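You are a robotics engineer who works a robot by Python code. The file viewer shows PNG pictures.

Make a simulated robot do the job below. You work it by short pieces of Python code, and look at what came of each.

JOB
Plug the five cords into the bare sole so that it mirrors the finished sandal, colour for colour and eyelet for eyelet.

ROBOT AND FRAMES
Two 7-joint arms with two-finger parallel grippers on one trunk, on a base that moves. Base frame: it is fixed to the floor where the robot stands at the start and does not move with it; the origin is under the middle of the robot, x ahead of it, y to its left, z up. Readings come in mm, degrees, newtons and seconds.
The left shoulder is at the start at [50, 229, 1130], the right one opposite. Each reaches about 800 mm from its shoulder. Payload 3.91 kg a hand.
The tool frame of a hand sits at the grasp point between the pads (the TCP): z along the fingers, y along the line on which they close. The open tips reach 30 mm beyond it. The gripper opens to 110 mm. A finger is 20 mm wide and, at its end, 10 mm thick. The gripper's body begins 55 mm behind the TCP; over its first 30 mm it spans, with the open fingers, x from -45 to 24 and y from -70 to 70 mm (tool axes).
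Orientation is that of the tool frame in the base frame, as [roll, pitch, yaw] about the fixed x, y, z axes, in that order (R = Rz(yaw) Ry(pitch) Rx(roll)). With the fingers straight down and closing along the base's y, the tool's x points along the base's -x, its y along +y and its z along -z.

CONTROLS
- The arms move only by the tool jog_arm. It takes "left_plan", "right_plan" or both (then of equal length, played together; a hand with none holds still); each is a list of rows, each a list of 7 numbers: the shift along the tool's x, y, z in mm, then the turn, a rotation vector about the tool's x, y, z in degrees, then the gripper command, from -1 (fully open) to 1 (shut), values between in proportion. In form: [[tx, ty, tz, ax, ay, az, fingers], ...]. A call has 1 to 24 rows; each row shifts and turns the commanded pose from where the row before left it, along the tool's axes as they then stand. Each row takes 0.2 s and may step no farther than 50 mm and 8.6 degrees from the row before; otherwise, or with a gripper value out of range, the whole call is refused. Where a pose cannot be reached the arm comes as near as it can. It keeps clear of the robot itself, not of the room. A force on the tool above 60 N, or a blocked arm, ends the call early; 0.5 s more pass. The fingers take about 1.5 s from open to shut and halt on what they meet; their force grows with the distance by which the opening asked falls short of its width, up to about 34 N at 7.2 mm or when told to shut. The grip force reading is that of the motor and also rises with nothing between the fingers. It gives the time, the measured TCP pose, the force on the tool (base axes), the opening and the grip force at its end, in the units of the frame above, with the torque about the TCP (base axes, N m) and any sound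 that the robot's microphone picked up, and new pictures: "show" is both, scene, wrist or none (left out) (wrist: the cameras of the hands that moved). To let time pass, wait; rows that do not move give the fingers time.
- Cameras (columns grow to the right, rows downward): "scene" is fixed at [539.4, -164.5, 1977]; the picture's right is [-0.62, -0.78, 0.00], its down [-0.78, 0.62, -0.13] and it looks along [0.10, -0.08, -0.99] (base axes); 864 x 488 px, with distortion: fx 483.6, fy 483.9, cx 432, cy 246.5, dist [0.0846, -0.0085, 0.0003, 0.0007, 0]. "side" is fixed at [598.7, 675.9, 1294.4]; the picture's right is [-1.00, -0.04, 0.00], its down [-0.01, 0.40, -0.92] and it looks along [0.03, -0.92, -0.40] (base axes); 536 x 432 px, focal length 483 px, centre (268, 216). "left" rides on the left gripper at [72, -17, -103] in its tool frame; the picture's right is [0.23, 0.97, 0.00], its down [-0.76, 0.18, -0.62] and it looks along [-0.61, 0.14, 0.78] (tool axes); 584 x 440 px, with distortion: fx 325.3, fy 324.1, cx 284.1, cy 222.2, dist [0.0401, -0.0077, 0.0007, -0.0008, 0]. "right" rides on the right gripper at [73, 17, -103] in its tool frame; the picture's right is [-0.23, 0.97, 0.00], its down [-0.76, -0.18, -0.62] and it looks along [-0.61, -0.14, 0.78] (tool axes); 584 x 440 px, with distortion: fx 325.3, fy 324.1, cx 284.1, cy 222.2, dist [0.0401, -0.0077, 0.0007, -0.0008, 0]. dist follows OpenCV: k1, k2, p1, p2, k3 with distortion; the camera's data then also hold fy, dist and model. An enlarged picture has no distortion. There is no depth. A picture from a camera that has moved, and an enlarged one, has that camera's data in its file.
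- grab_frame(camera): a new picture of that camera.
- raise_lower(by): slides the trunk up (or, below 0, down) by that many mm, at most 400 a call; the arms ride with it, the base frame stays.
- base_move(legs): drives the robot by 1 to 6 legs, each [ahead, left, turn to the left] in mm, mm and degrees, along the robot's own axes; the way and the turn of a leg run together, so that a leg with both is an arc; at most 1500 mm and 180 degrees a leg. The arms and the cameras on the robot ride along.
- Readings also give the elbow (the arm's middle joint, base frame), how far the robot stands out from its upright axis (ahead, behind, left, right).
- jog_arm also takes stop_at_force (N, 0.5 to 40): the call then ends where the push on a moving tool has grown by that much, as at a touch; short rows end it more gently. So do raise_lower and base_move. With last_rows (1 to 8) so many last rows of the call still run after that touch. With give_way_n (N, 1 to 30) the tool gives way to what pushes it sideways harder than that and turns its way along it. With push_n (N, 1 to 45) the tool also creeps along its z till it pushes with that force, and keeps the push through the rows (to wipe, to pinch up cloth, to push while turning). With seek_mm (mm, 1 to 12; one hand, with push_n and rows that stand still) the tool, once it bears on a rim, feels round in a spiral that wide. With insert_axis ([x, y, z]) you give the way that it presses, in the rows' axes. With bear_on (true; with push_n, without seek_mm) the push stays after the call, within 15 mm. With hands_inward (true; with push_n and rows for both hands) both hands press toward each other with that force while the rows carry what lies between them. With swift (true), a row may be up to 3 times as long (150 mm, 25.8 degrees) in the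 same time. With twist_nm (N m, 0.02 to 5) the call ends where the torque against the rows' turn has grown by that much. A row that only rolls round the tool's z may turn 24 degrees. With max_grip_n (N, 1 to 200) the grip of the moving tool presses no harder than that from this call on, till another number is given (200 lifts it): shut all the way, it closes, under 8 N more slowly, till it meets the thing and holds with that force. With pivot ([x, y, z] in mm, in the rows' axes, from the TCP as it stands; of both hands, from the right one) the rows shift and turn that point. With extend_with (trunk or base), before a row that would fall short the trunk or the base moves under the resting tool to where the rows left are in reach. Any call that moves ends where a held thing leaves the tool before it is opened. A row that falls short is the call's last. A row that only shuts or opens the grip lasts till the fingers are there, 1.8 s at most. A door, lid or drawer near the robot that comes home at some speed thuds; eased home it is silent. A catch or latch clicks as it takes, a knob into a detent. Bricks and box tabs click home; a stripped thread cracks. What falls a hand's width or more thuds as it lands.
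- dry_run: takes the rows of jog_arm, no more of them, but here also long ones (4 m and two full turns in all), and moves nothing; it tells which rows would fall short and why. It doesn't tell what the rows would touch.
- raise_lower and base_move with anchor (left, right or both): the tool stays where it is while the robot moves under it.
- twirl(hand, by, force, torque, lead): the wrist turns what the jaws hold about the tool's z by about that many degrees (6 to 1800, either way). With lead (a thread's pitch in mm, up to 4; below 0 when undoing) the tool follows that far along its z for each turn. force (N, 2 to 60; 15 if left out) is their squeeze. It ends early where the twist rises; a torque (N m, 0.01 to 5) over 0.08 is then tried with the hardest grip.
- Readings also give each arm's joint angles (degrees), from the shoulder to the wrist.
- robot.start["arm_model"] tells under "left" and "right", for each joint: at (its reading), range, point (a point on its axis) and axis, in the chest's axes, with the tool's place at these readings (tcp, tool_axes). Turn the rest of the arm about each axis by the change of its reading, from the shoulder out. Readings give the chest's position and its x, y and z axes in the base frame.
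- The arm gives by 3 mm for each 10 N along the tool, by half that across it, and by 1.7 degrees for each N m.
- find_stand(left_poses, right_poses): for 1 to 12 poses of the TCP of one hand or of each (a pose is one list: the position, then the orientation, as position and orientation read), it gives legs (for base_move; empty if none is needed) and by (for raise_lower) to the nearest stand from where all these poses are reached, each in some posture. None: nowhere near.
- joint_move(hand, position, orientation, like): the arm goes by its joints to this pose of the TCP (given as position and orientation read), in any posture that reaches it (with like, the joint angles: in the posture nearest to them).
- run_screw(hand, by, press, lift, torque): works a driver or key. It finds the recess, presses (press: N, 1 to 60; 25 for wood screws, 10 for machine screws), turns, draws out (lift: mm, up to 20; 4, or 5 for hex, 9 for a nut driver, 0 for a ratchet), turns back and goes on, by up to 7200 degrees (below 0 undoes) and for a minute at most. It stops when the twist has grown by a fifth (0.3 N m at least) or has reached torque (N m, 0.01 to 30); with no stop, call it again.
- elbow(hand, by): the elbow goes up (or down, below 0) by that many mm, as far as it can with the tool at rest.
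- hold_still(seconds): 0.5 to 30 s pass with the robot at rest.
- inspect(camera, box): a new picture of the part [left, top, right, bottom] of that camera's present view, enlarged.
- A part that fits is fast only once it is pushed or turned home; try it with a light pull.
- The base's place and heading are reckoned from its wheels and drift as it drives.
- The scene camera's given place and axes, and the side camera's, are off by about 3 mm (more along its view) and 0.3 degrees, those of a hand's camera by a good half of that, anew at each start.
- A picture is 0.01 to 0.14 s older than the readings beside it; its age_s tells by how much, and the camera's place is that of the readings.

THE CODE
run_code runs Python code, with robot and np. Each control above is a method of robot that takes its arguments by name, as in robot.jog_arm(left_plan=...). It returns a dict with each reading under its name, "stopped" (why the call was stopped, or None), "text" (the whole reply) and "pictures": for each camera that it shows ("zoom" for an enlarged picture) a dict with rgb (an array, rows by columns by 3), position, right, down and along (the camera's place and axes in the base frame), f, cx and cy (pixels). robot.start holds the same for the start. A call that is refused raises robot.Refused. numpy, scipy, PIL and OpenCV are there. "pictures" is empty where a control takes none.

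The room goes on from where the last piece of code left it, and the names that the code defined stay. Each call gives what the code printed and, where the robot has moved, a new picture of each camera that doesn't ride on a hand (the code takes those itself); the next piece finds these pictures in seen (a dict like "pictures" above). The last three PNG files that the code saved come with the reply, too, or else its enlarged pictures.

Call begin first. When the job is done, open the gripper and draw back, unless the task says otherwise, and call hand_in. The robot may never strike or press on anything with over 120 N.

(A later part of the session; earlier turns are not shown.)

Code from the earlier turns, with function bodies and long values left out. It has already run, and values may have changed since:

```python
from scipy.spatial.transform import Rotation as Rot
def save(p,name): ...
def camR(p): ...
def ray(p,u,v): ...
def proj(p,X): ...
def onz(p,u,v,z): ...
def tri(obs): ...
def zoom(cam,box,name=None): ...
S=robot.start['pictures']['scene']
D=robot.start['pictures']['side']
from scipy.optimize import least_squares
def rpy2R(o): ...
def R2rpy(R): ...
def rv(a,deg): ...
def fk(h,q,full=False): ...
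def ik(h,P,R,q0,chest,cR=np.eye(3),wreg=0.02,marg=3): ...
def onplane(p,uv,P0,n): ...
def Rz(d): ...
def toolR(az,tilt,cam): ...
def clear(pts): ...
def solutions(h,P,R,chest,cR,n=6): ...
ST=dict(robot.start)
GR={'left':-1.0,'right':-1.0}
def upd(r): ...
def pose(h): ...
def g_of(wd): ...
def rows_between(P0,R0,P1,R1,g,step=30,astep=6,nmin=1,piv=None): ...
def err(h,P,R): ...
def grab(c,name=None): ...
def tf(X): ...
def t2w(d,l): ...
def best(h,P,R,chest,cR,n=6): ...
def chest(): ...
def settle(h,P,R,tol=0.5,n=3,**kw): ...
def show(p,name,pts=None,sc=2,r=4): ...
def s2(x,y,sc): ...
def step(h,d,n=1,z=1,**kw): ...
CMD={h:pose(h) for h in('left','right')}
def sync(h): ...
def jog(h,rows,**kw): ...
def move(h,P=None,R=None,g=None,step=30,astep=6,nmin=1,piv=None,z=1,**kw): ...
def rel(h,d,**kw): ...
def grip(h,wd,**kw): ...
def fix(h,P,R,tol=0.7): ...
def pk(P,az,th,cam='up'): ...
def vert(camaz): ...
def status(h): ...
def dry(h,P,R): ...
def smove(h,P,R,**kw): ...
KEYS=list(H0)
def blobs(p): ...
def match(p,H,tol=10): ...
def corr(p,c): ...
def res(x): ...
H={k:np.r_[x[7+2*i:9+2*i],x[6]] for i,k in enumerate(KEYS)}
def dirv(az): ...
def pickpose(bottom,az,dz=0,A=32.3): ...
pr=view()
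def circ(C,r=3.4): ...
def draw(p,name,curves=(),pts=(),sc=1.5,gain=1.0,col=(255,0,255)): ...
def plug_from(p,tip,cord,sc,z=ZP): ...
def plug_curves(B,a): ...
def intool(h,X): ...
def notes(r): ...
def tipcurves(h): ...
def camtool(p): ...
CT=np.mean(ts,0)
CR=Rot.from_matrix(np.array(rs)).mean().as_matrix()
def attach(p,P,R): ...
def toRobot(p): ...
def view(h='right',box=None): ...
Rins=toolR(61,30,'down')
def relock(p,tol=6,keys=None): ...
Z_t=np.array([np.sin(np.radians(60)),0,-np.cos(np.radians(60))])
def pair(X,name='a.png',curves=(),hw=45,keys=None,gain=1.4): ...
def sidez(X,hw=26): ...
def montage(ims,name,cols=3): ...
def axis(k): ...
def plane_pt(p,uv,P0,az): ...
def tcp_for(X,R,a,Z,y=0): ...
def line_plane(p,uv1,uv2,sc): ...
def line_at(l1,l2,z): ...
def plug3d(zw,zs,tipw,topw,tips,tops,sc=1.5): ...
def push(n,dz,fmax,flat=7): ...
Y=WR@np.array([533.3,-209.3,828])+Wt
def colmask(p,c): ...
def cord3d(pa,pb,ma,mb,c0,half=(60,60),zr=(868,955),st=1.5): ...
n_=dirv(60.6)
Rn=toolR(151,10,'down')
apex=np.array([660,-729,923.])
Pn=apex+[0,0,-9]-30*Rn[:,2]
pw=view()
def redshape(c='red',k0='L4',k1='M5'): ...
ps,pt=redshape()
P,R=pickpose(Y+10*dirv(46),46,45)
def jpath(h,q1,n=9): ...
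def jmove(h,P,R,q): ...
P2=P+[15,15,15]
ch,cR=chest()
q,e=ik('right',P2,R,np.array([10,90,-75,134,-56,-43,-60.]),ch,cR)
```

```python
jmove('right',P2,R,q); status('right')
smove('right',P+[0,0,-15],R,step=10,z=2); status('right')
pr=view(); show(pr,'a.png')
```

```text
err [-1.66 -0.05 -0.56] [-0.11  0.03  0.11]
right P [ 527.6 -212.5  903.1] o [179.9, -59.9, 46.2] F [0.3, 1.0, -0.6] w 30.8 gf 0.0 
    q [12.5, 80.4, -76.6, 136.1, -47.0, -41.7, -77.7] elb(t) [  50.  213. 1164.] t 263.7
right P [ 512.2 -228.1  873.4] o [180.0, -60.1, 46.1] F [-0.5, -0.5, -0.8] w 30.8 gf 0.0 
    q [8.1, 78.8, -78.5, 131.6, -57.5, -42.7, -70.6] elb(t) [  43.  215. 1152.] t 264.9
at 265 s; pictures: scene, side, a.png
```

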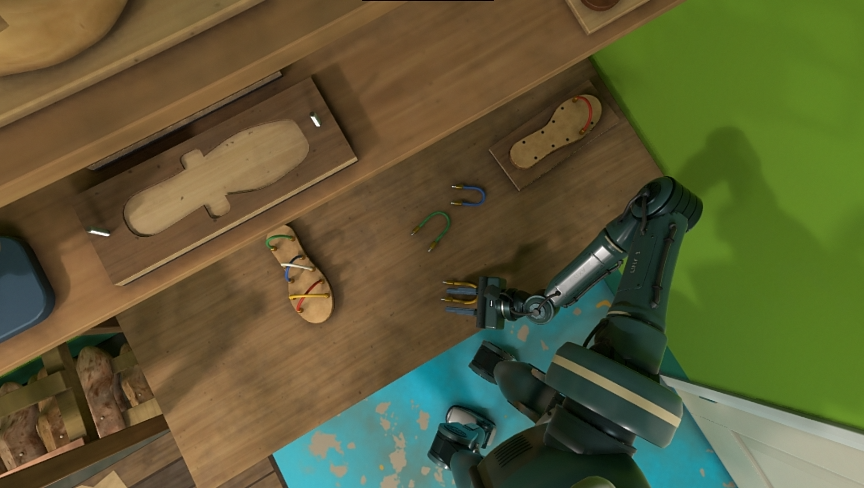

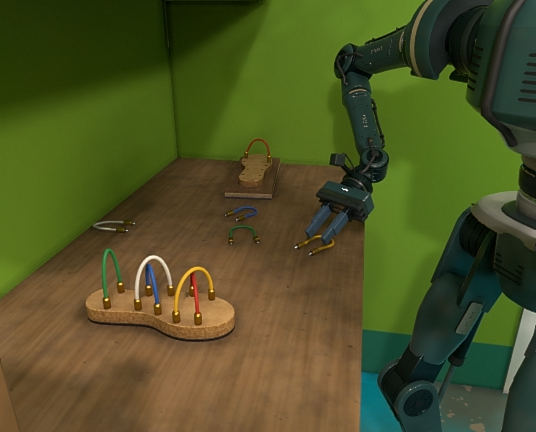

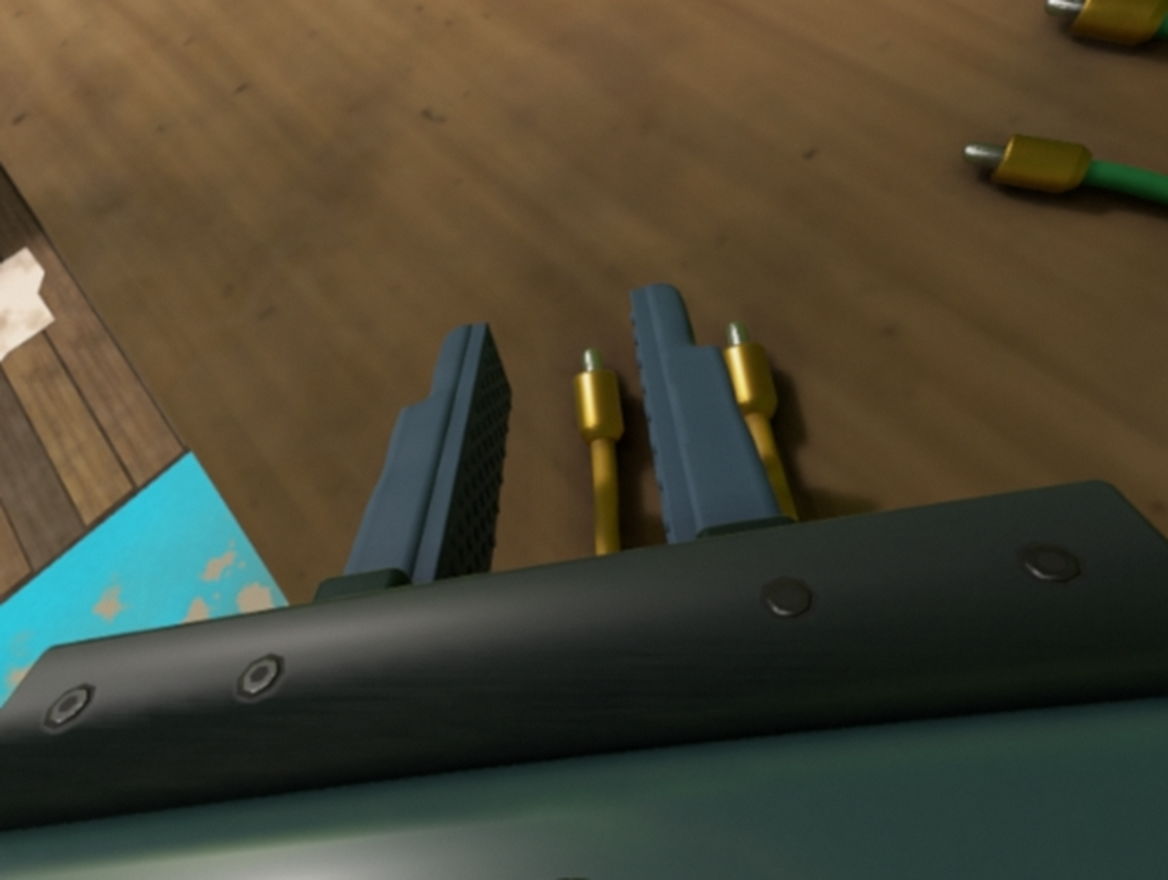

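```python
def descend(pr,tip,cord,sc=2,A=32.3):
    pa_=attach(pr,*CMD['right']); B,az=plug_from(pa_,tip,cord,sc); print(B,az)
    P,R=pickpose(B,az,6,A=A); smove('right',P,R,step=6,z=2)
    rel('right',[0,0,-10],step=1.5,stop_at_force=2.5); status('right')
    pz=attach(view('right',[220,130,350,250]),*CMD['right']); draw(pz,'a.png',plug_curves(B,dirv(az)),sc=1.5)
    return B,az,pz
B,az,pz=descend(pr,(589,348),(603,440))
```

```text
[ 538.48 -206.39  825.8 ] 46.23465474830576
  >> stopped in row 7 (right hand): touch
right P [ 515.1 -229.9  843.3] o [180.0, -60.1, 46.1] F [0.3, -0.5, 0.4] w 30.8 gf 0.1 
    q [6.9, 75.1, -78.6, 125.4, -61.7, -41.7, -67.0] elb(t) [  44.  217. 1131.] t 268.2
at 268 s; pictures: scene, side, a.png
```

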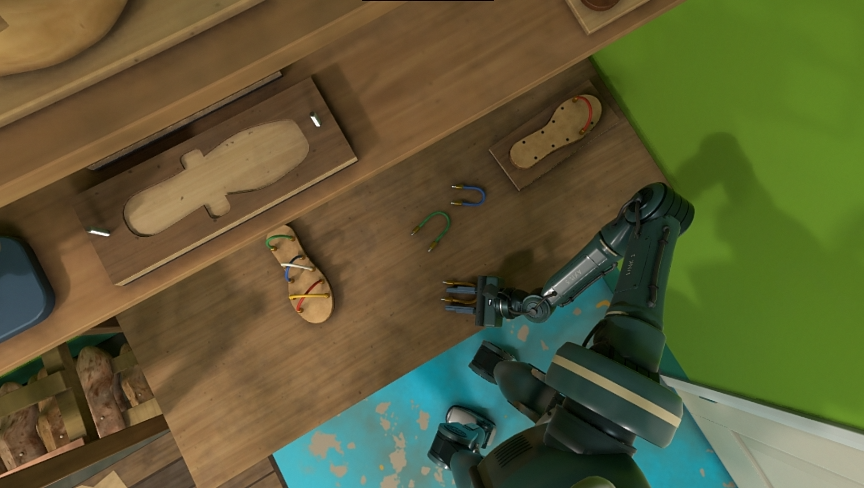

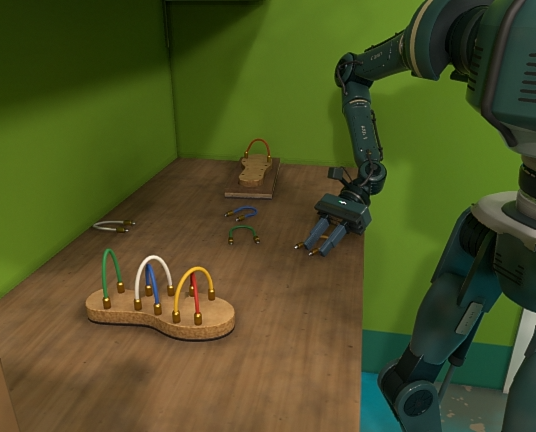

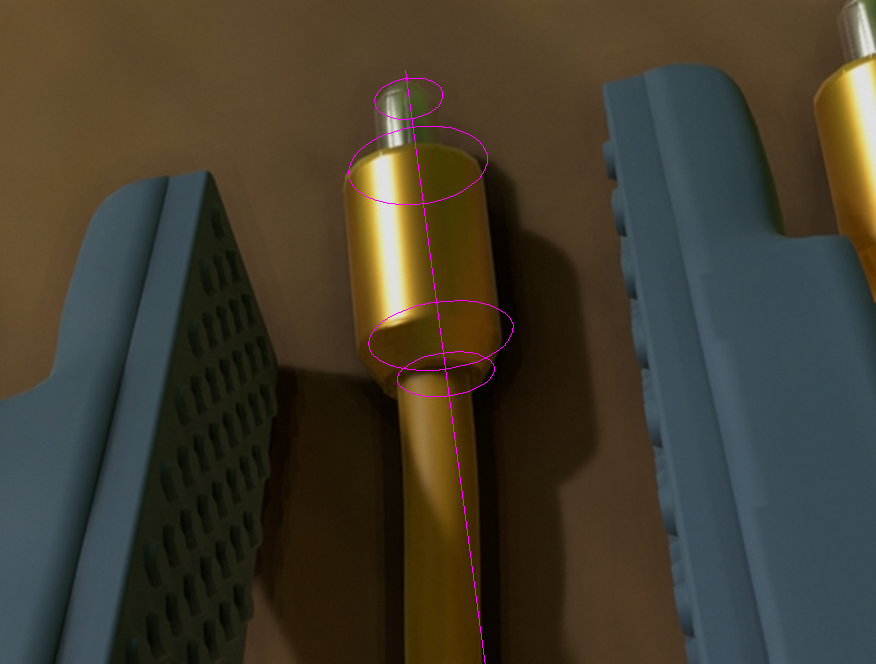

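```python
rel('right',[0,0,0.3],z=1); grip('right',0); status('right')
rel('right',[5,5,45],step=8,z=2); status('right')
pz=view('right',[220,130,350,250]); draw(pz,'a.png',sc=1.5)
zoom('side',[270,180,380,280],'b.png')
Pq=np.array([560,-260,1020.]); Rq=toolR(270,10,'up')
ch,cR=chest(); q,e=ik('right',Pq,Rq,np.array([30,85,-40,130,-90,80,-30.]),ch,cR); print(q,e); jpath('right',q)
```

```text
right P [ 517.9 -230.3  843.9] o [180.0, -59.9, 46.0] F [-0.2, -0.3, -0.1] w 10.6 gf 33.8 
    q [6.9, 75.2, -78.6, 125.4, -61.7, -41.6, -66.8] elb(t) [  42.  219. 1132.] t 269.7
right P [ 523.  -223.7  888.8] o [-180.0, -60.1, 46.1] F [-0.5, -0.4, -0.3] w 10.6 gf 33.7 
    q [9.2, 80.4, -76.8, 133.9, -53.3, -41.7, -72.9] elb(t) [  44.  214. 1162.] t 271.4
[ 35.04  81.11 -37.28 134.4  -93.53  84.18 -17.57] 0.0036977909975596935
   [ 521. -223.  888.] [ 0.6   0.62 -0.5 ] wrist [ -8. 449. 983.] elb [  45.  213. 1161.]
   [ 521. -178.  919.] [ 0.44  0.79 -0.42] wrist [ 20. 466. 999.] elb [  49.  215. 1163.]
   [ 512. -150.  946.] [ 0.24  0.89 -0.39] wrist [  46.  481. 1020.] elb [  54.  218. 1166.]
   [ 501. -138.  965.] [ 0.05  0.91 -0.42] wrist [  70.  493. 1045.] elb [  58.  220. 1169.]
   [ 494. -140.  976.] [-0.1   0.85 -0.51] wrist [  90.  504. 1073.] elb [  61.  222. 1172.]
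   [ 497. -156.  981.] [-0.18  0.74 -0.64] wrist [ 107.  512. 1103.] elb [  65.  224. 1176.]
   [ 510. -183.  986.] [-0.19  0.58 -0.79] wrist [ 121.  518. 1137.] elb [  68.  226. 1181.]
   [ 533. -218.  998.] [-0.12  0.39 -0.91] wrist [ 130.  521. 1171.] elb [  70.  227. 1185.]
   [ 560. -260. 1020.] [-0.    0.17 -0.98] wrist [ 135.  521. 1207.] elb [  72.  228. 1190.]
at 272 s; pictures: scene, side, a.png, b.png
```

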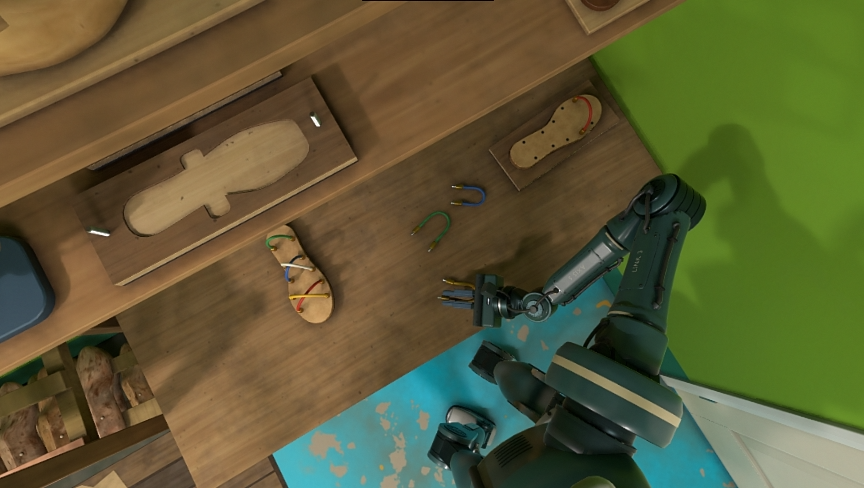

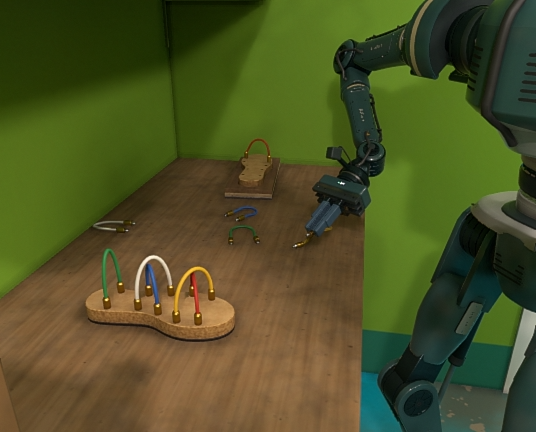

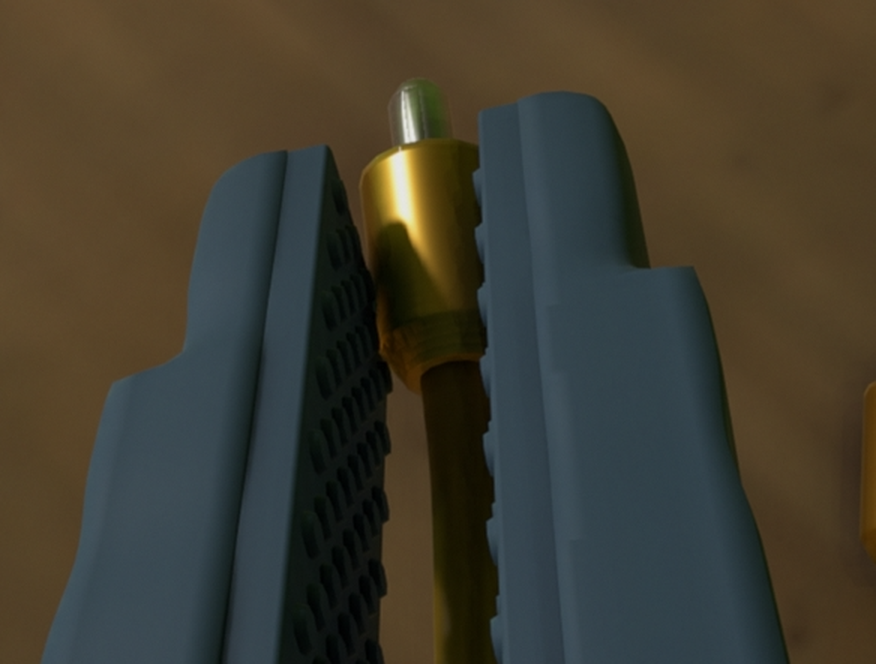

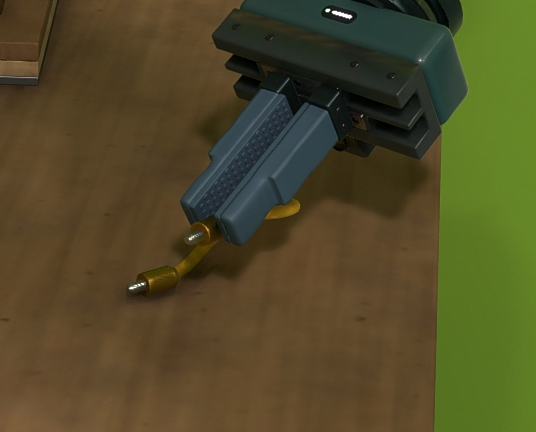

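```python
jmove('right',Pq,Rq,q); status('right')
Rins=toolR(145,30,'down')
smove('right',[650,-450,1010],toolR(120,30,'down'),step=20,astep=6,z=0); status('right')
smove('right',[650,-640,1010],Rins,step=20,astep=5,z=5); status('right')
pw=relock(view()); draw(pw,'a.png',sc=2,gain=1.4)
ps=view('side',[215,100,305,190]); draw(ps,'b.png',sc=2,gain=1.3)
```

```text
Traceback (most recent call last):
  File "code69", line 1, in <module>
    jmove('right',Pq,Rq,q); status('right')
    ~~~~~^^^^^^^^^^^^^^^^^
  File "code65", line 6, in jmove
    r=upd(robot.joint_move(hand=h,position=[float(v) for v in P],orientation=R2rpy(R).tolist(),like=[float(v) for v in q])); notes(r); CMD[h]=(np.array(P,float),R); print('  err',*err(h,P,R)); return r
          ~~~~~~~~~~~~~~~~^^^^^^^^^^^^^^^^^^^^^^^^^^^^^^^^^^^^^^^^^^^^^^^^^^^^^^^^^^^^^^^^^^^^^^^^^^^^^^^^^^^^^^^^^^^^^^^^
Refused: it found no way there; nothing moved
at 272 s; pictures: scene, side
```

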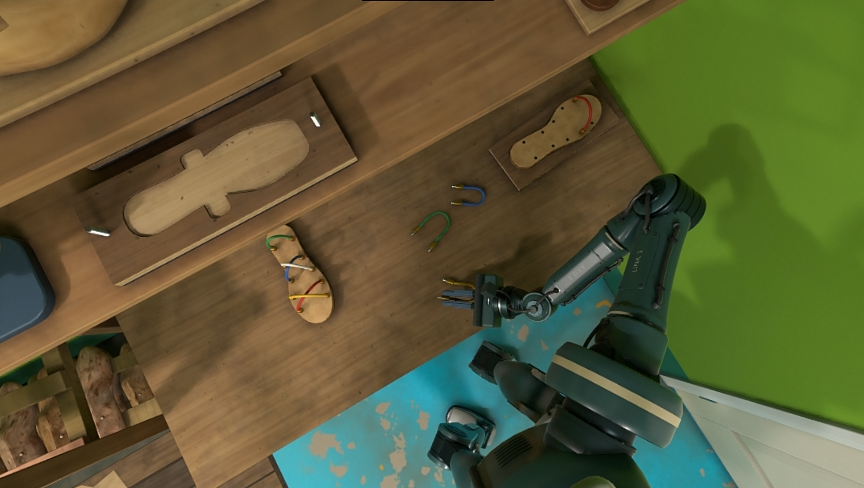

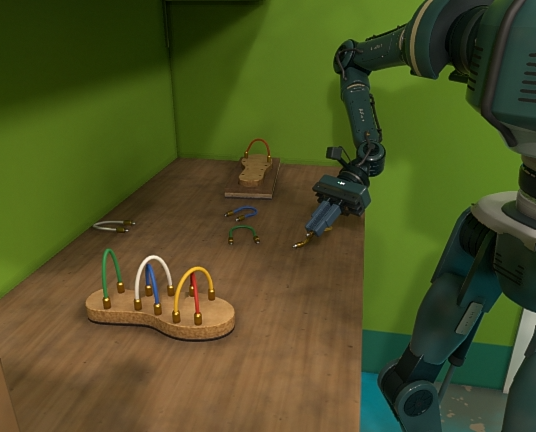

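```python
def jrows(h,q1,n=22):
    ch,cR=chest(); q0=np.array(ST[h+'_joint angles']); P,R=CMD[h]; rows=[]
    for s in np.linspace(0,1,n+1)[1:]:
        Pp,Rr=fk(h,q0+(np.array(q1)-q0)*s); Pn=cR@Pp+ch; Rn=Rot.from_matrix(cR@Rr).as_matrix()
        rows+=rows_between(P,R,Pn,Rn,GR[h],45,8); P,R=Pn,Rn
    return rows
rows=jrows('right',q); print(len(rows)); r=robot.dry_run(right_plan=rows); print(r['text'])
if 'every row' in r['text']:
    jog('right',rows); status('right'); print(err('right',*CMD['right']))
```

```text
22
every row is in reach
right P [ 561.9 -259.6 1020.9] o [-180.0, -9.9, 90.2] F [0.2, -0.3, -0.8] w 10.6 gf 34.8 
    q [51.6, 82.5, -55.1, 133.9, -92.7, 81.5, -17.5] elb(t) [  77.  227. 1202.] t 276.9
(array([1.91, 0.4 , 0.9 ]), array([-0.1, -0. ,  0.2]))
at 277 s; pictures: scene, side
```

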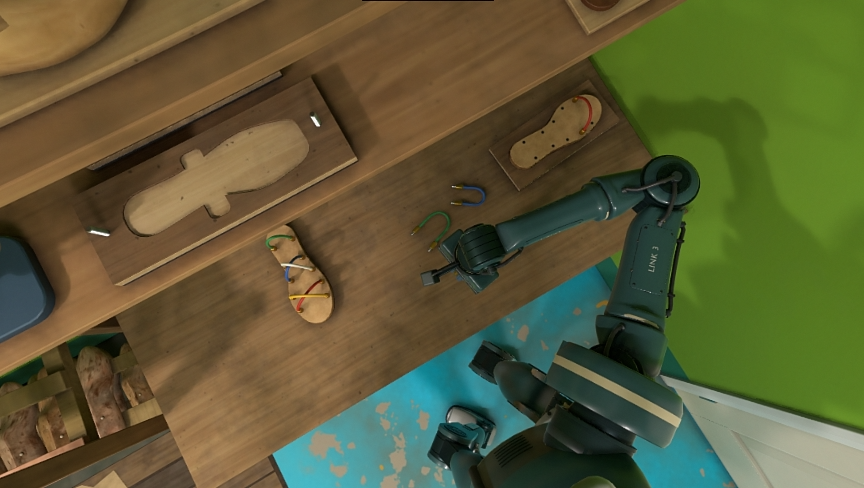

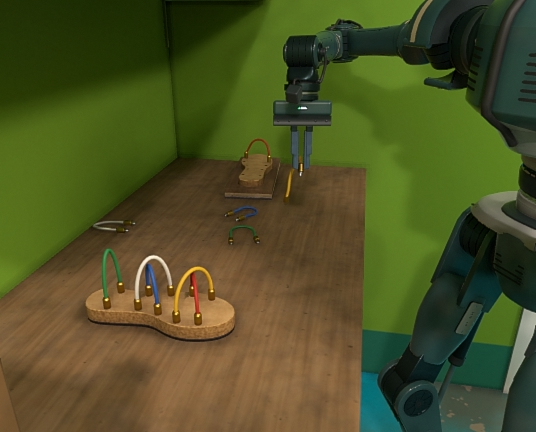

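```python
Rins=toolR(145,30,'down')
smove('right',[650,-450,1020],toolR(115,30,'down'),step=20,astep=6,z=0); status('right')
smove('right',[650,-650,1020],Rins,step=20,astep=5,z=5); status('right')
pw=relock(view()); draw(pw,'a.png',sc=2,gain=1.4)
ps=view('side',[215,100,305,190]); draw(ps,'b.png',sc=2,gain=1.3)
```

```text
right P [ 652.  -450.3 1021.5] o [-179.7, 29.9, 115.3] F [0.2, 0.1, -0.4] w 10.6 gf 34.1 
    q [47.7, 91.3, -57.3, 121.8, -120.3, 96.5, -60.6] elb(t) [  48.  206. 1233.] t 280.9
right P [ 650.8 -649.2 1018.9] o [-179.9, 30.3, 145.1] F [0.6, -0.2, 0.5] w 10.6 gf 33.7 
    q [50.6, 119.2, -79.0, 104.8, -107.0, 43.1, -119.2] elb(t) [ -65.  166. 1322.] t 284.4
  relock ['M3', 'M4', 'L5'] [-0.94 -0.51  1.4 ] res 1.6
at 284 s; pictures: scene, side, a.png, b.png
```

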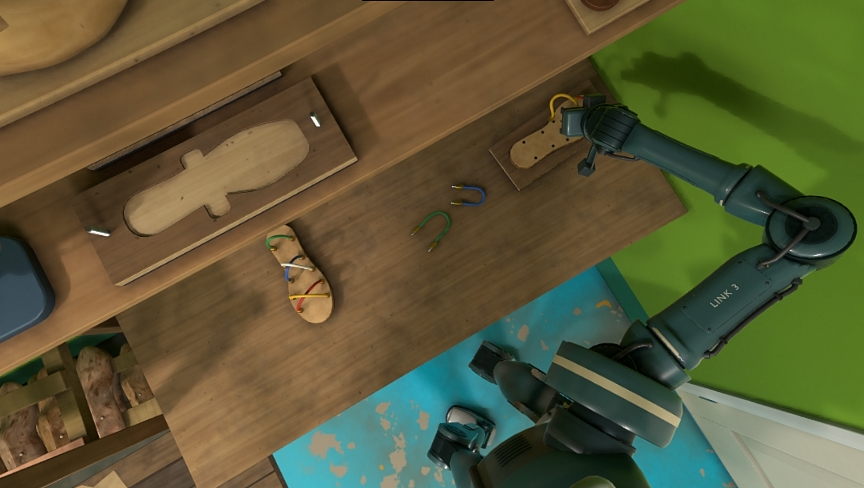

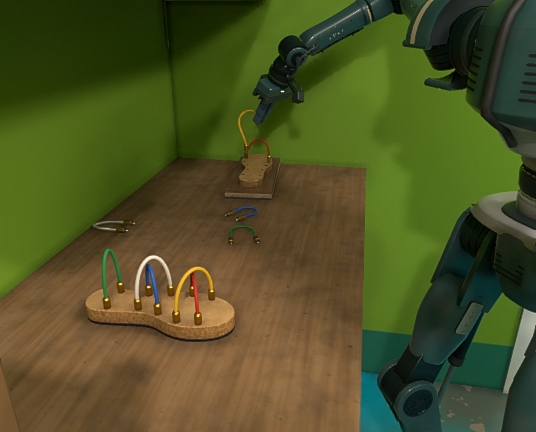

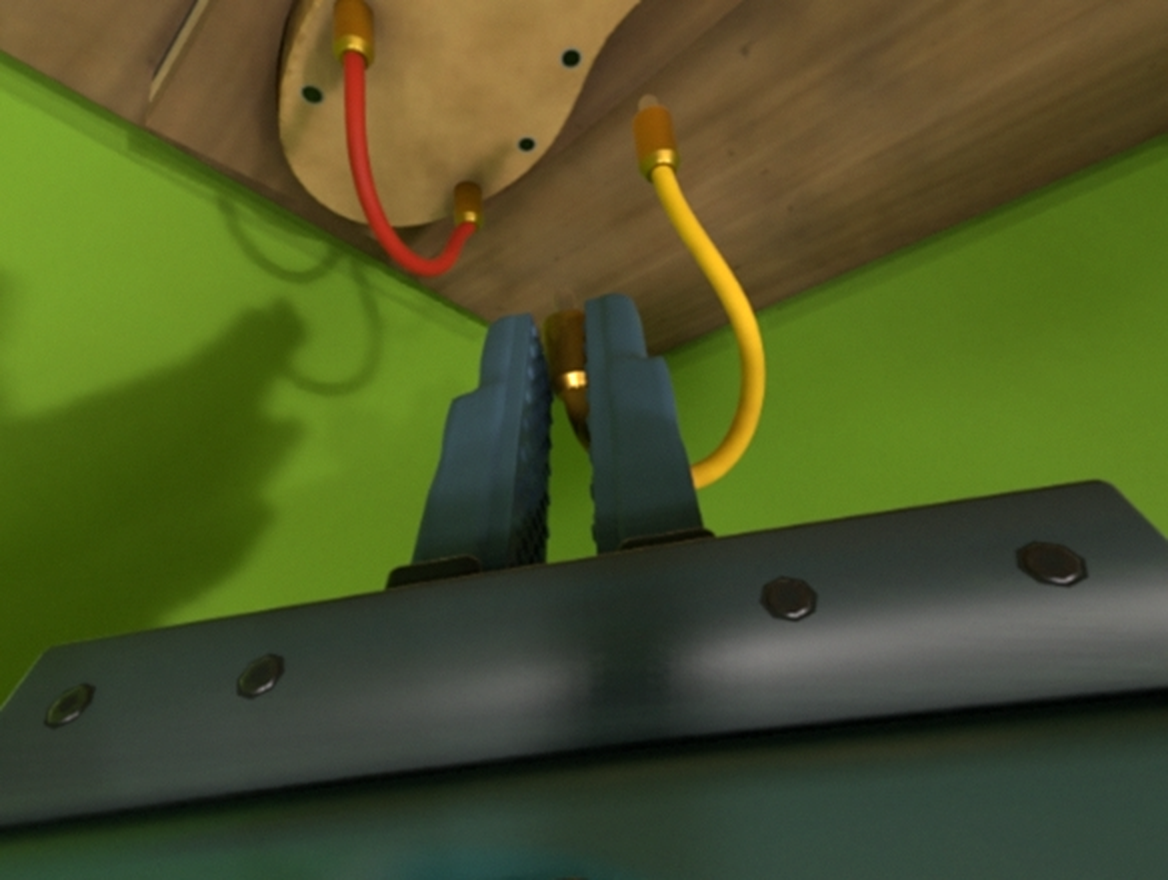

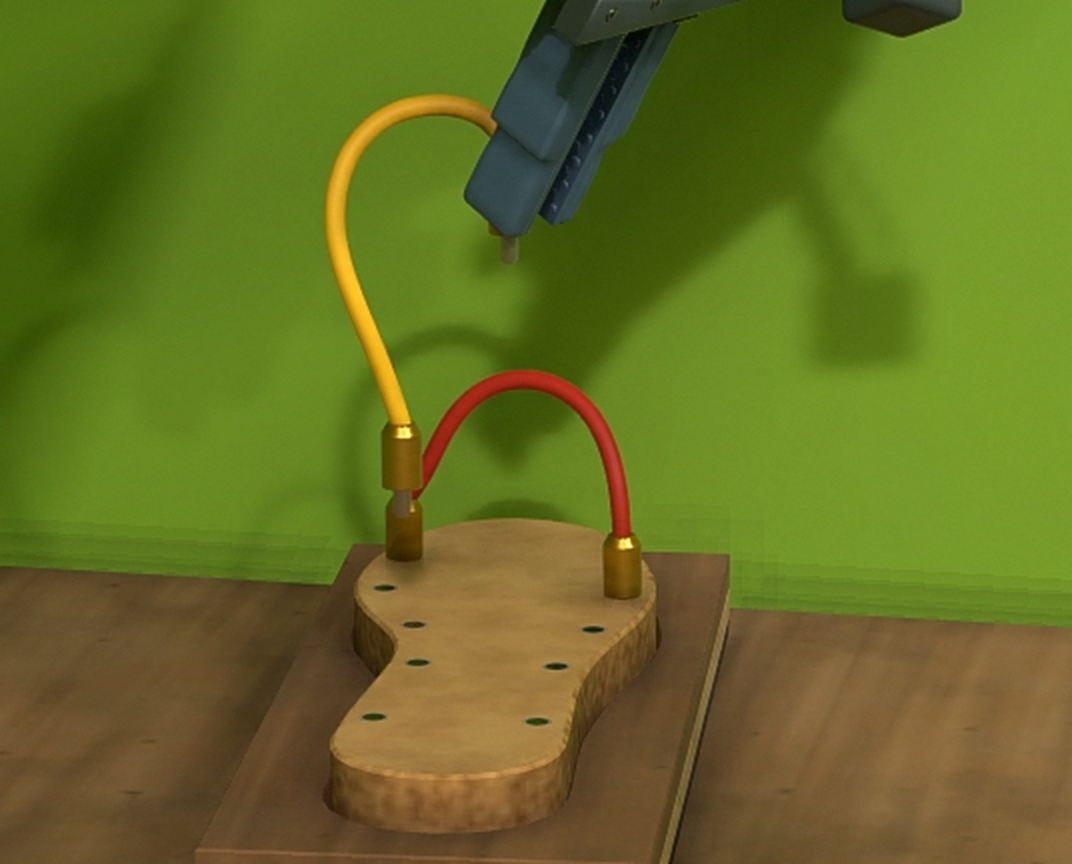

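```python
Tt,e=tri([(pw,*s2(648,102,2)),(ps,*s2(402,509,2))]); print('tail tip',Tt,e)
Rt,e=tri([(pw,*s2(564,297,2)),(ps,*s2(510,256,2))]); print('root tip',Rt,e, CMD['right'][1].T@(Rt-CMD['right'][0]))
print(Tt-Rt, CMD['right'][0])
```

```text
tail tip [ 698.54 -643.85  907.2 ] [0.62, 0.62]
root tip [ 667.11 -659.21  978.98] [0.31, 0.31] [ 3.8   2.27 45.17]
[ 31.43  15.36 -71.78] [ 650. -650. 1020.]
at 284 s; pictures: none, as the robot has not moved
```

```python
rel('right',[-20,-46,-12],step=10,z=2); rel('right',[0,0,-27],step=6,z=2)
ims=[draw(sidez(H['L4']+[35,0,45],34),None,sc=1,gain=1.3)]
rel('right',[0,10,-8],step=4,z=0); rel('right',[0,12,-14],step=5,z=3); status('right')
ims.append(draw(sidez(H['L4']+[35,0,45],34),None,sc=1,gain=1.3)); montage(ims,'b.png')
pw=relock(view()); draw(pw,'a.png',sc=2,gain=1.4)
```

```text
right P [ 632.3 -673.8  959.6] o [-180.0, 29.9, 145.2] F [-0.1, -0.5, 0.5] w 10.6 gf 33.6 
    q [49.5, 116.4, -89.9, 100.7, -112.1, 32.0, -115.4] elb(t) [ -54.  169. 1306.] t 290.7
  relock ['M2', 'M3', 'M4', 'L3', 'L5'] [-0.28  0.35 -0.12] res 2.2
at 291 s; pictures: scene, side, b.png, a.png
```

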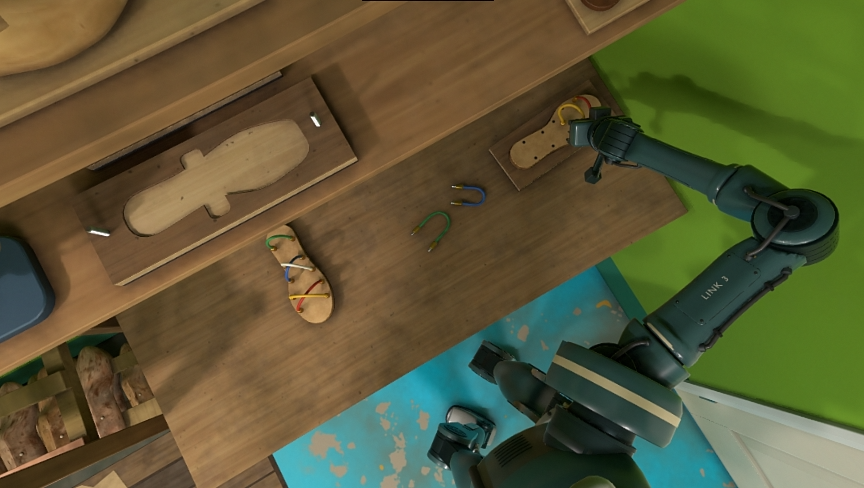

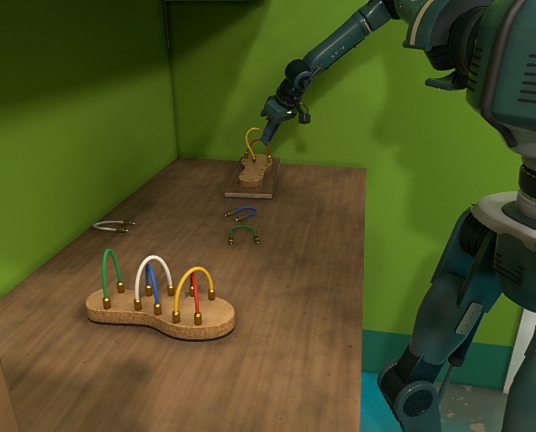

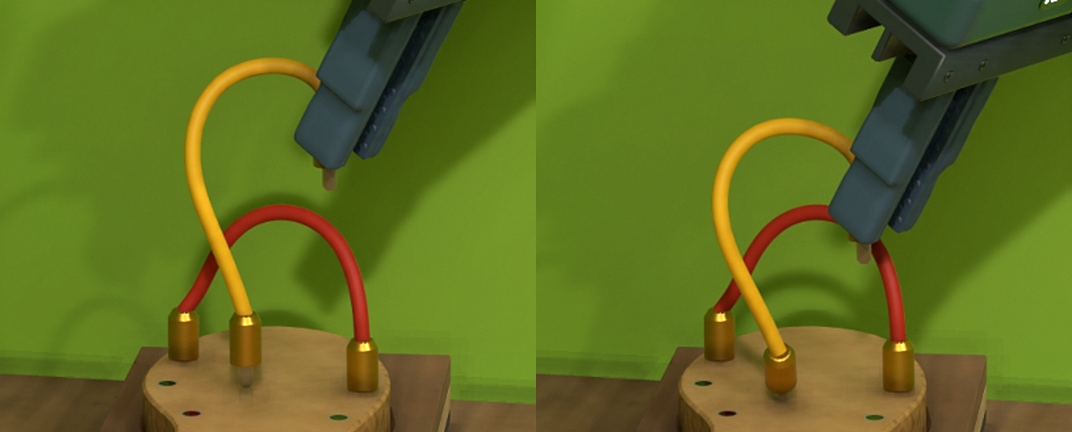

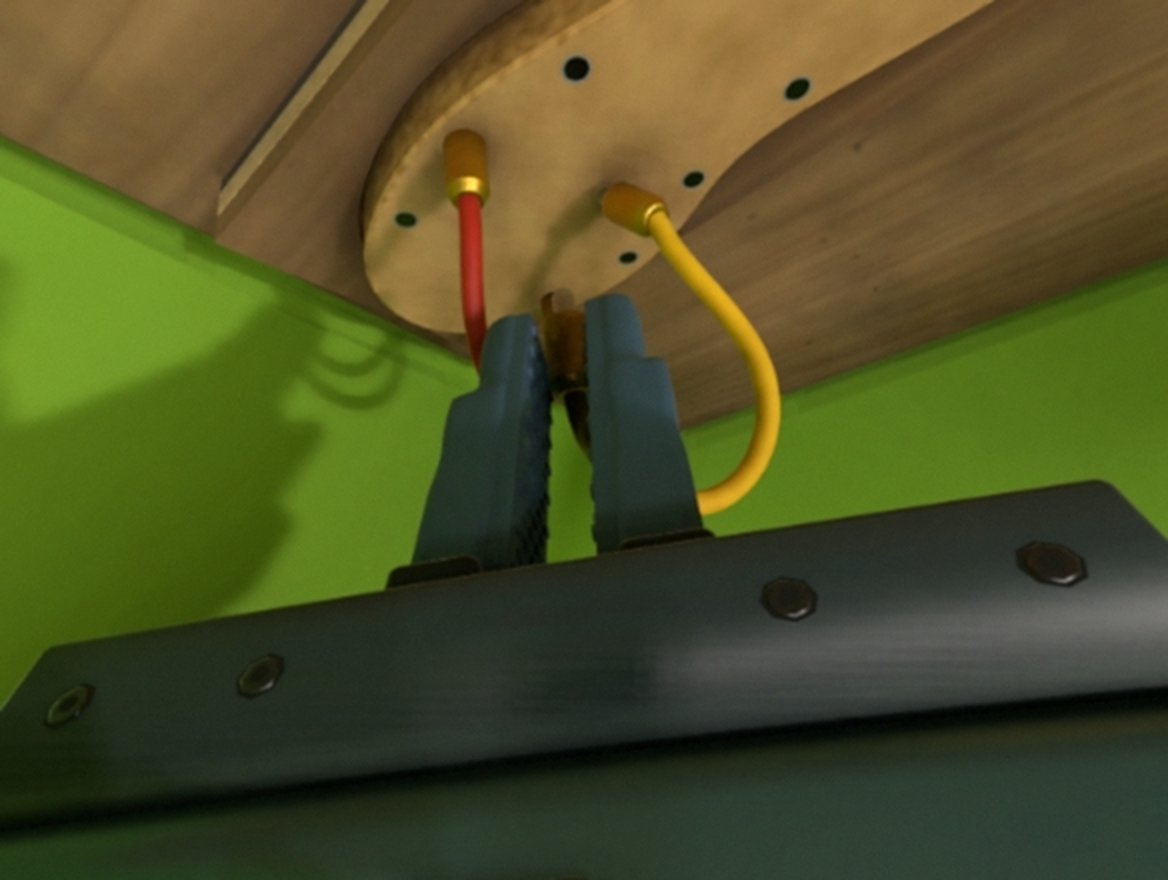

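```python
TIP=np.array([4.2,1.4,42.3])
def tip_to(X,**kw): return move('right',np.array(X,float)-Rins@TIP,Rins,**kw)
print(CMD['right'][0]+Rins@TIP)
tip_to([645,-672,895],step=5,z=3)
ims=[draw(sidez(H['L4']+[25,0,45],34),None,sc=1,gain=1.3)]
tip_to([628,-678,912],step=4,z=0); tip_to([626,-715,912],step=4,z=2)
ims.append(draw(sidez(H['L4']+[25,0,45],34),None,sc=1,gain=1.3))
tip_to([628,-740,905],step=4,z=0); tip_to([632,-738,882],step=4,z=2); status('right')
ims.append(draw(sidez(H['L4']+[25,0,45],34),None,sc=1,gain=1.3)); montage(ims,'b.png')
pw=relock(view()); draw(pw,'a.png',axis('L5'),sc=2,gain=1.4)
```

```text
[ 645.15 -682.9   920.27]
right P [ 618.5 -728.5  921. ] o [-179.9, 29.9, 145.2] F [0.4, 0.4, -1.0] w 10.6 gf 33.7 
    q [46.8, 112.5, -97.3, 88.7, -101.4, 20.0, -126.6] elb(t) [ -37.  172. 1295.] t 300.9
  relock ['M2', 'M3', 'M4', 'L3', 'L5'] [-0.25  0.2  -0.15] res 3.2
at 302 s; pictures: scene, side, b.png, a.png
```

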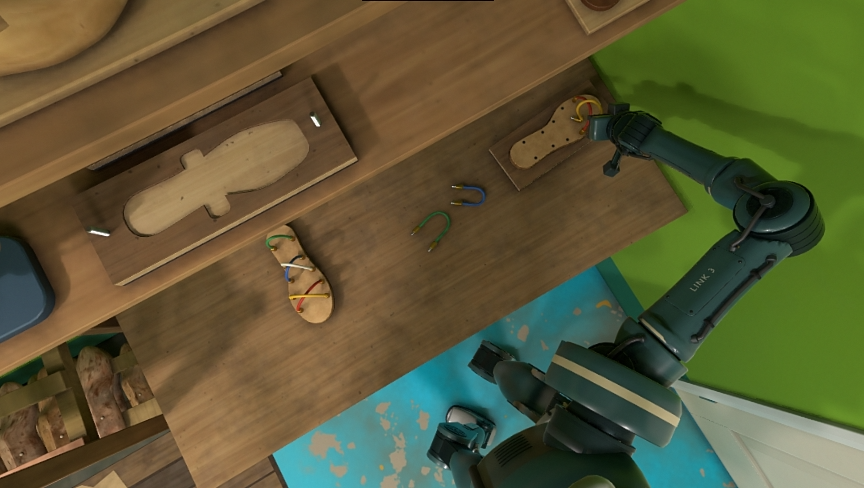

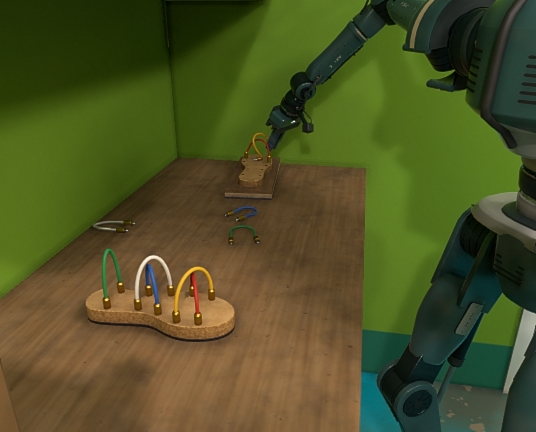

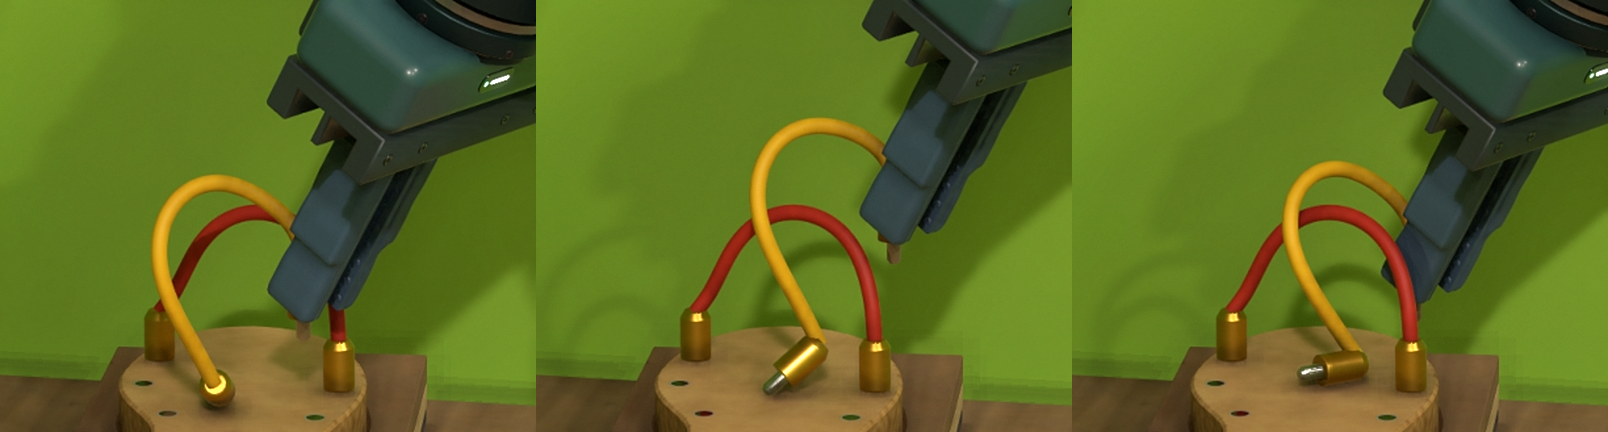

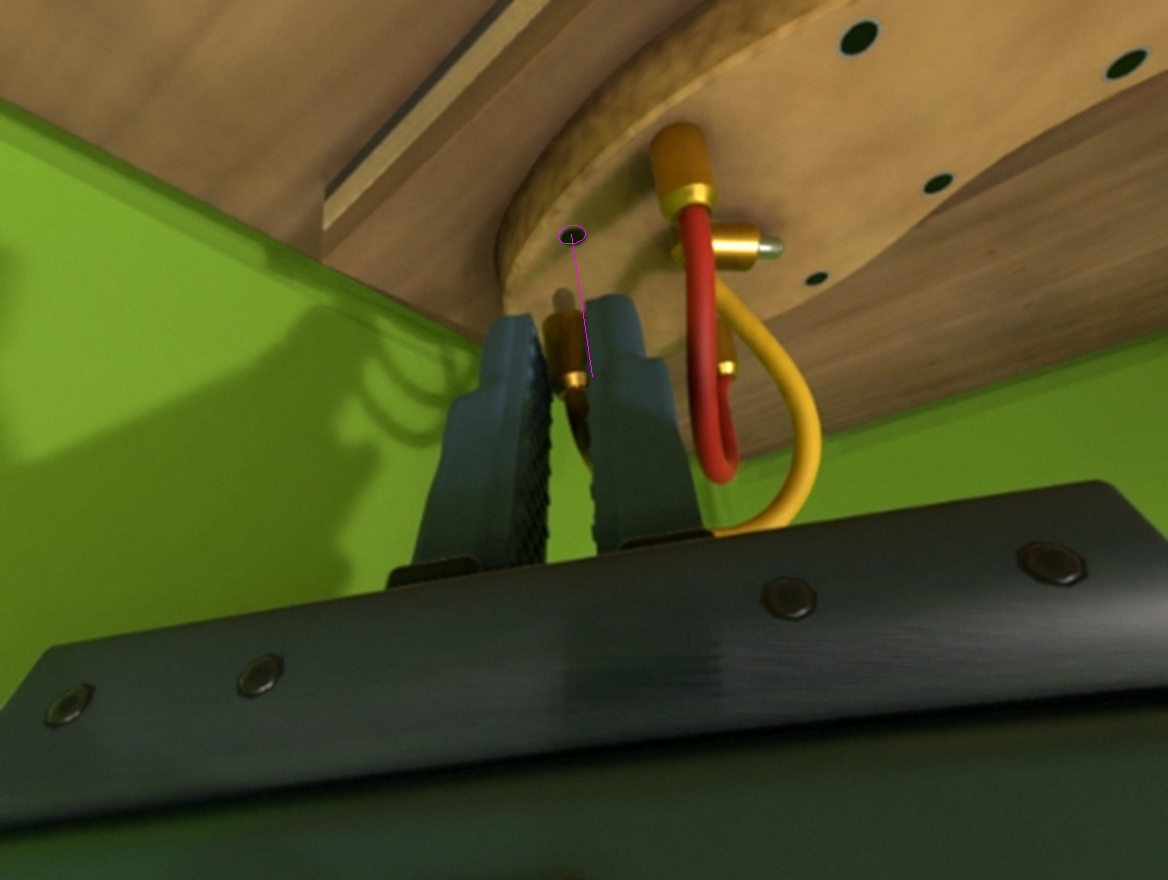

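```python
def relock(p,tol=6,keys=None,wk=None):
    o=match(p,{k:H[k] for k in (keys or KEYS)},tol)
    if not o: print('no holes'); return p
    def mk(x):
        q=dict(p); q['position']=p['position']+x[:3]; Rr=Rot.from_rotvec(x[3:],degrees=True).as_matrix()
        for k in('right','down','along'): q[k]=Rr@p[k]
        return q
    def f(x):
        q=mk(x); return np.r_[np.concatenate([(proj(q,H[k])-uv)/(0.1 if k==wk else 0.35) for k,uv in o.items()]),x[:3]/0.9,x[3:]/0.12]
    x=least_squares(f,np.zeros(6)).x; q=mk(x); q['x']=x; print('  relock',list(o),x,'res',np.abs(f(x)[:-6]).max().round(1)); return q
def applyx(p,x):
    q=dict(p); q['position']=p['position']+x[:3]; Rr=Rot.from_rotvec(x[3:],degrees=True).as_matrix()
    for k in('right','down','along'): q[k]=Rr@p[k]
    return q
def pair(X,curves=(),hw=45,keys=None,gain=1.4,wk=None,side=True):
    pw=relock(view(),keys=keys,wk=wk); x=pw.get('x',np.zeros(6))
    uv=proj(pw,X); b=[uv[0]-hw*1.33,uv[1]-hw,uv[0]+hw*1.33,uv[1]+hw]
    if b[1]<0: b[3]-=b[1]; b[1]=0
    zw=applyx(view('right',b),x)
    uv=proj(toRobot(D),X); zs=view('side',[uv[0]-22,uv[1]-20,uv[0]+22,uv[1]+16])
    draw(zw,'a.png',curves,sc=1.5,gain=gain)
    if side: draw(zs,'b.png',curves,sc=1.5,gain=gain)
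    return pw,zw,zs
def pin_world(p,uv,Z=-17.6):
    o,d=ray(p,*uv); Rt_=camR(p).T@CR.T   # tool axes from the camera's
    dt=Rt_.T@d; s=(Z-CT@Z_t)/(dt@Z_t); print('  pin in tool',CT+s*dt,'dist',round(s,1)); return o+s*d
pw=relock(view(),wk='L5'); X=pin_world(pw,s2(564,299,2)); print(X,H['L5']-X)
d=H['L5']+[0,0,6]-X
rel('right',[d[0],d[1],0],step=3,z=0); rel('right',[0,0,d[2]],step=3,z=3); status('right')
pw,zw,zs=pair(H['L5']+[0,0,8],curves=axis('L5'),wk='L5')
```

```text
relock ['M2', 'M3', 'M4', 'L3', 'L5'] [-0.45  0.51 -0.22  0.19 -0.09 -0.27] res 1.0
  pin in tool [ 4.33  1.42 42.7 ] dist 160.1
[ 633.94 -737.99  881.65] [  2.57   3.39 -17.66]
right P [ 621.5 -725.7  909.5] o [-179.9, 29.9, 145.2] F [-0.6, 1.0, -0.1] w 10.6 gf 34.0 
    q [46.5, 110.7, -98.4, 87.9, -104.3, 19.0, -123.1] elb(t) [ -30.  171. 1288.] t 304.9
  relock ['M2', 'M3', 'M4', 'L3', 'L5'] [ 0.41  0.03  0.59  0.09 -0.07 -0.2 ] res 1.1
at 305 s; pictures: scene, side, a.png, b.png
```

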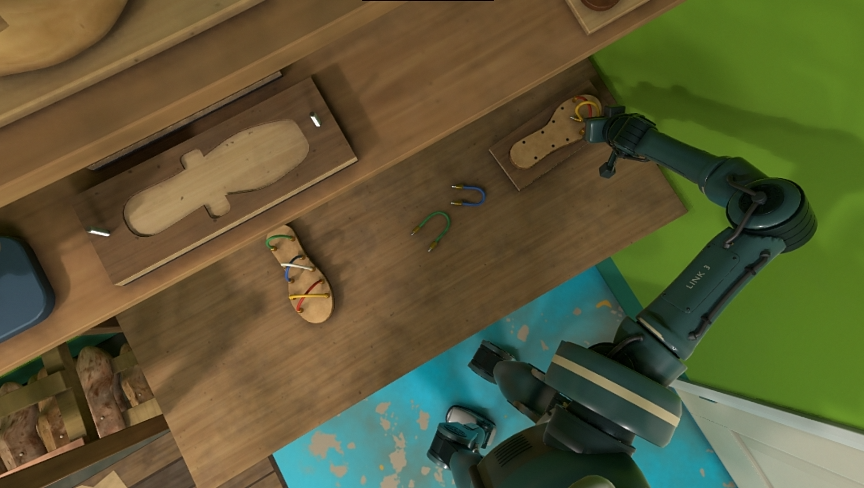

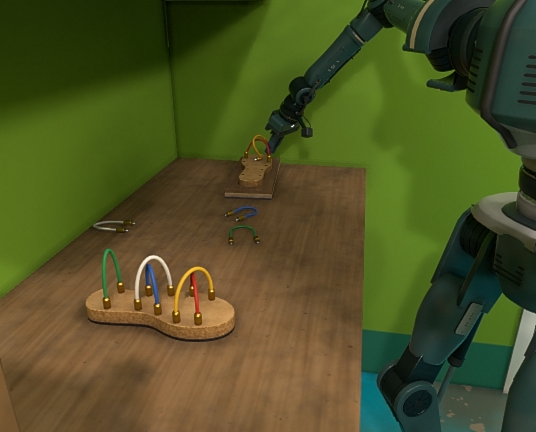

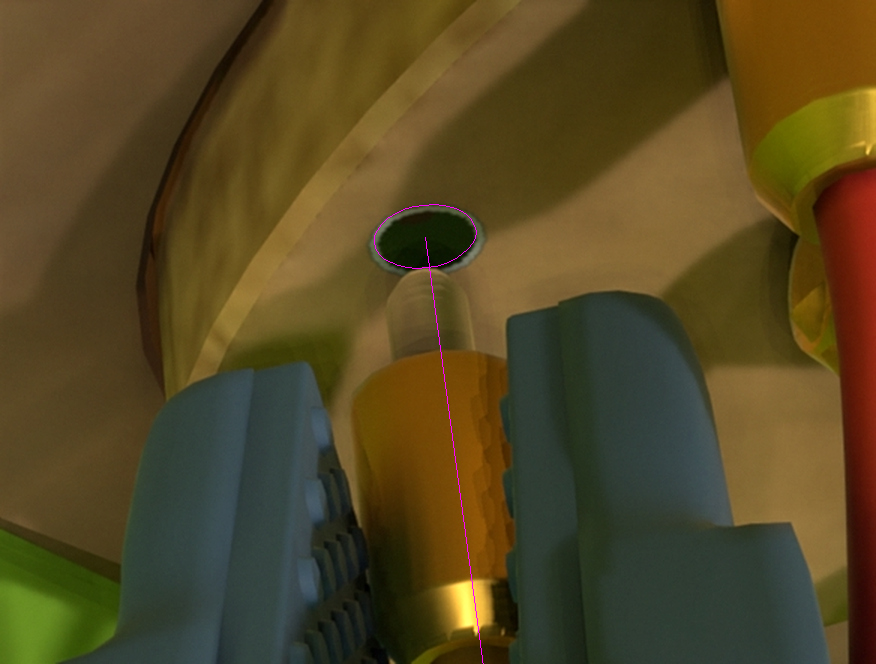

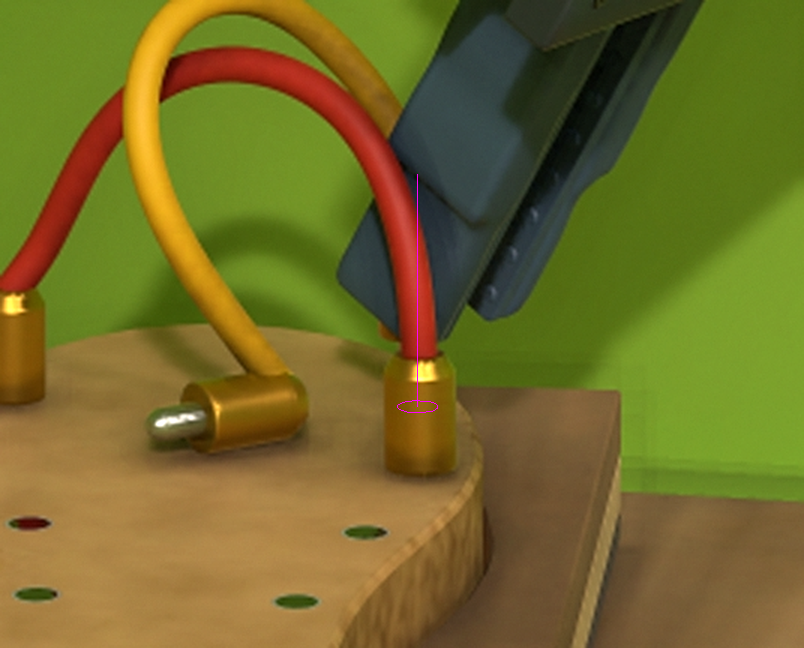

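```python
rel('right',[-0.7,1.0,0],z=2)
snap=push(7,2,5,flat=5)
pw,zw,zs=pair(H['L5']+[0,0,8],curves=axis('L5'),keys=['M2','M3','M4','L3'])
```

```text
0 cmd z 907.1 [620.9, -724.7, 908.0] [0.3, -0.5, -0.4] w 10.6
1 cmd z 905.1 [621.1, -724.6, 906.0] [-1.1, -0.5, 0.2] w 10.6
2 cmd z 903.1 [622.1, -725.0, 905.0] [0.1, -0.4, 4.0] w 10.6
3 cmd z 901.1 [621.1, -723.6, 903.4] [-0.9, -1.4, 4.1] w 10.6
4 cmd z 899.1 [621.0, -723.7, 903.2] [0.6, 0.7, 5.0] w 10.6
5 cmd z 897.1 [620.6, -723.5, 902.6] [-0.4, 0.0, 7.6] w 10.6
  relock ['M2', 'M3', 'M4', 'L3'] [ 0.4  -0.8   0.38  0.02 -0.06 -0.16] res 0.8
at 311 s; pictures: scene, side, a.png, b.png
```

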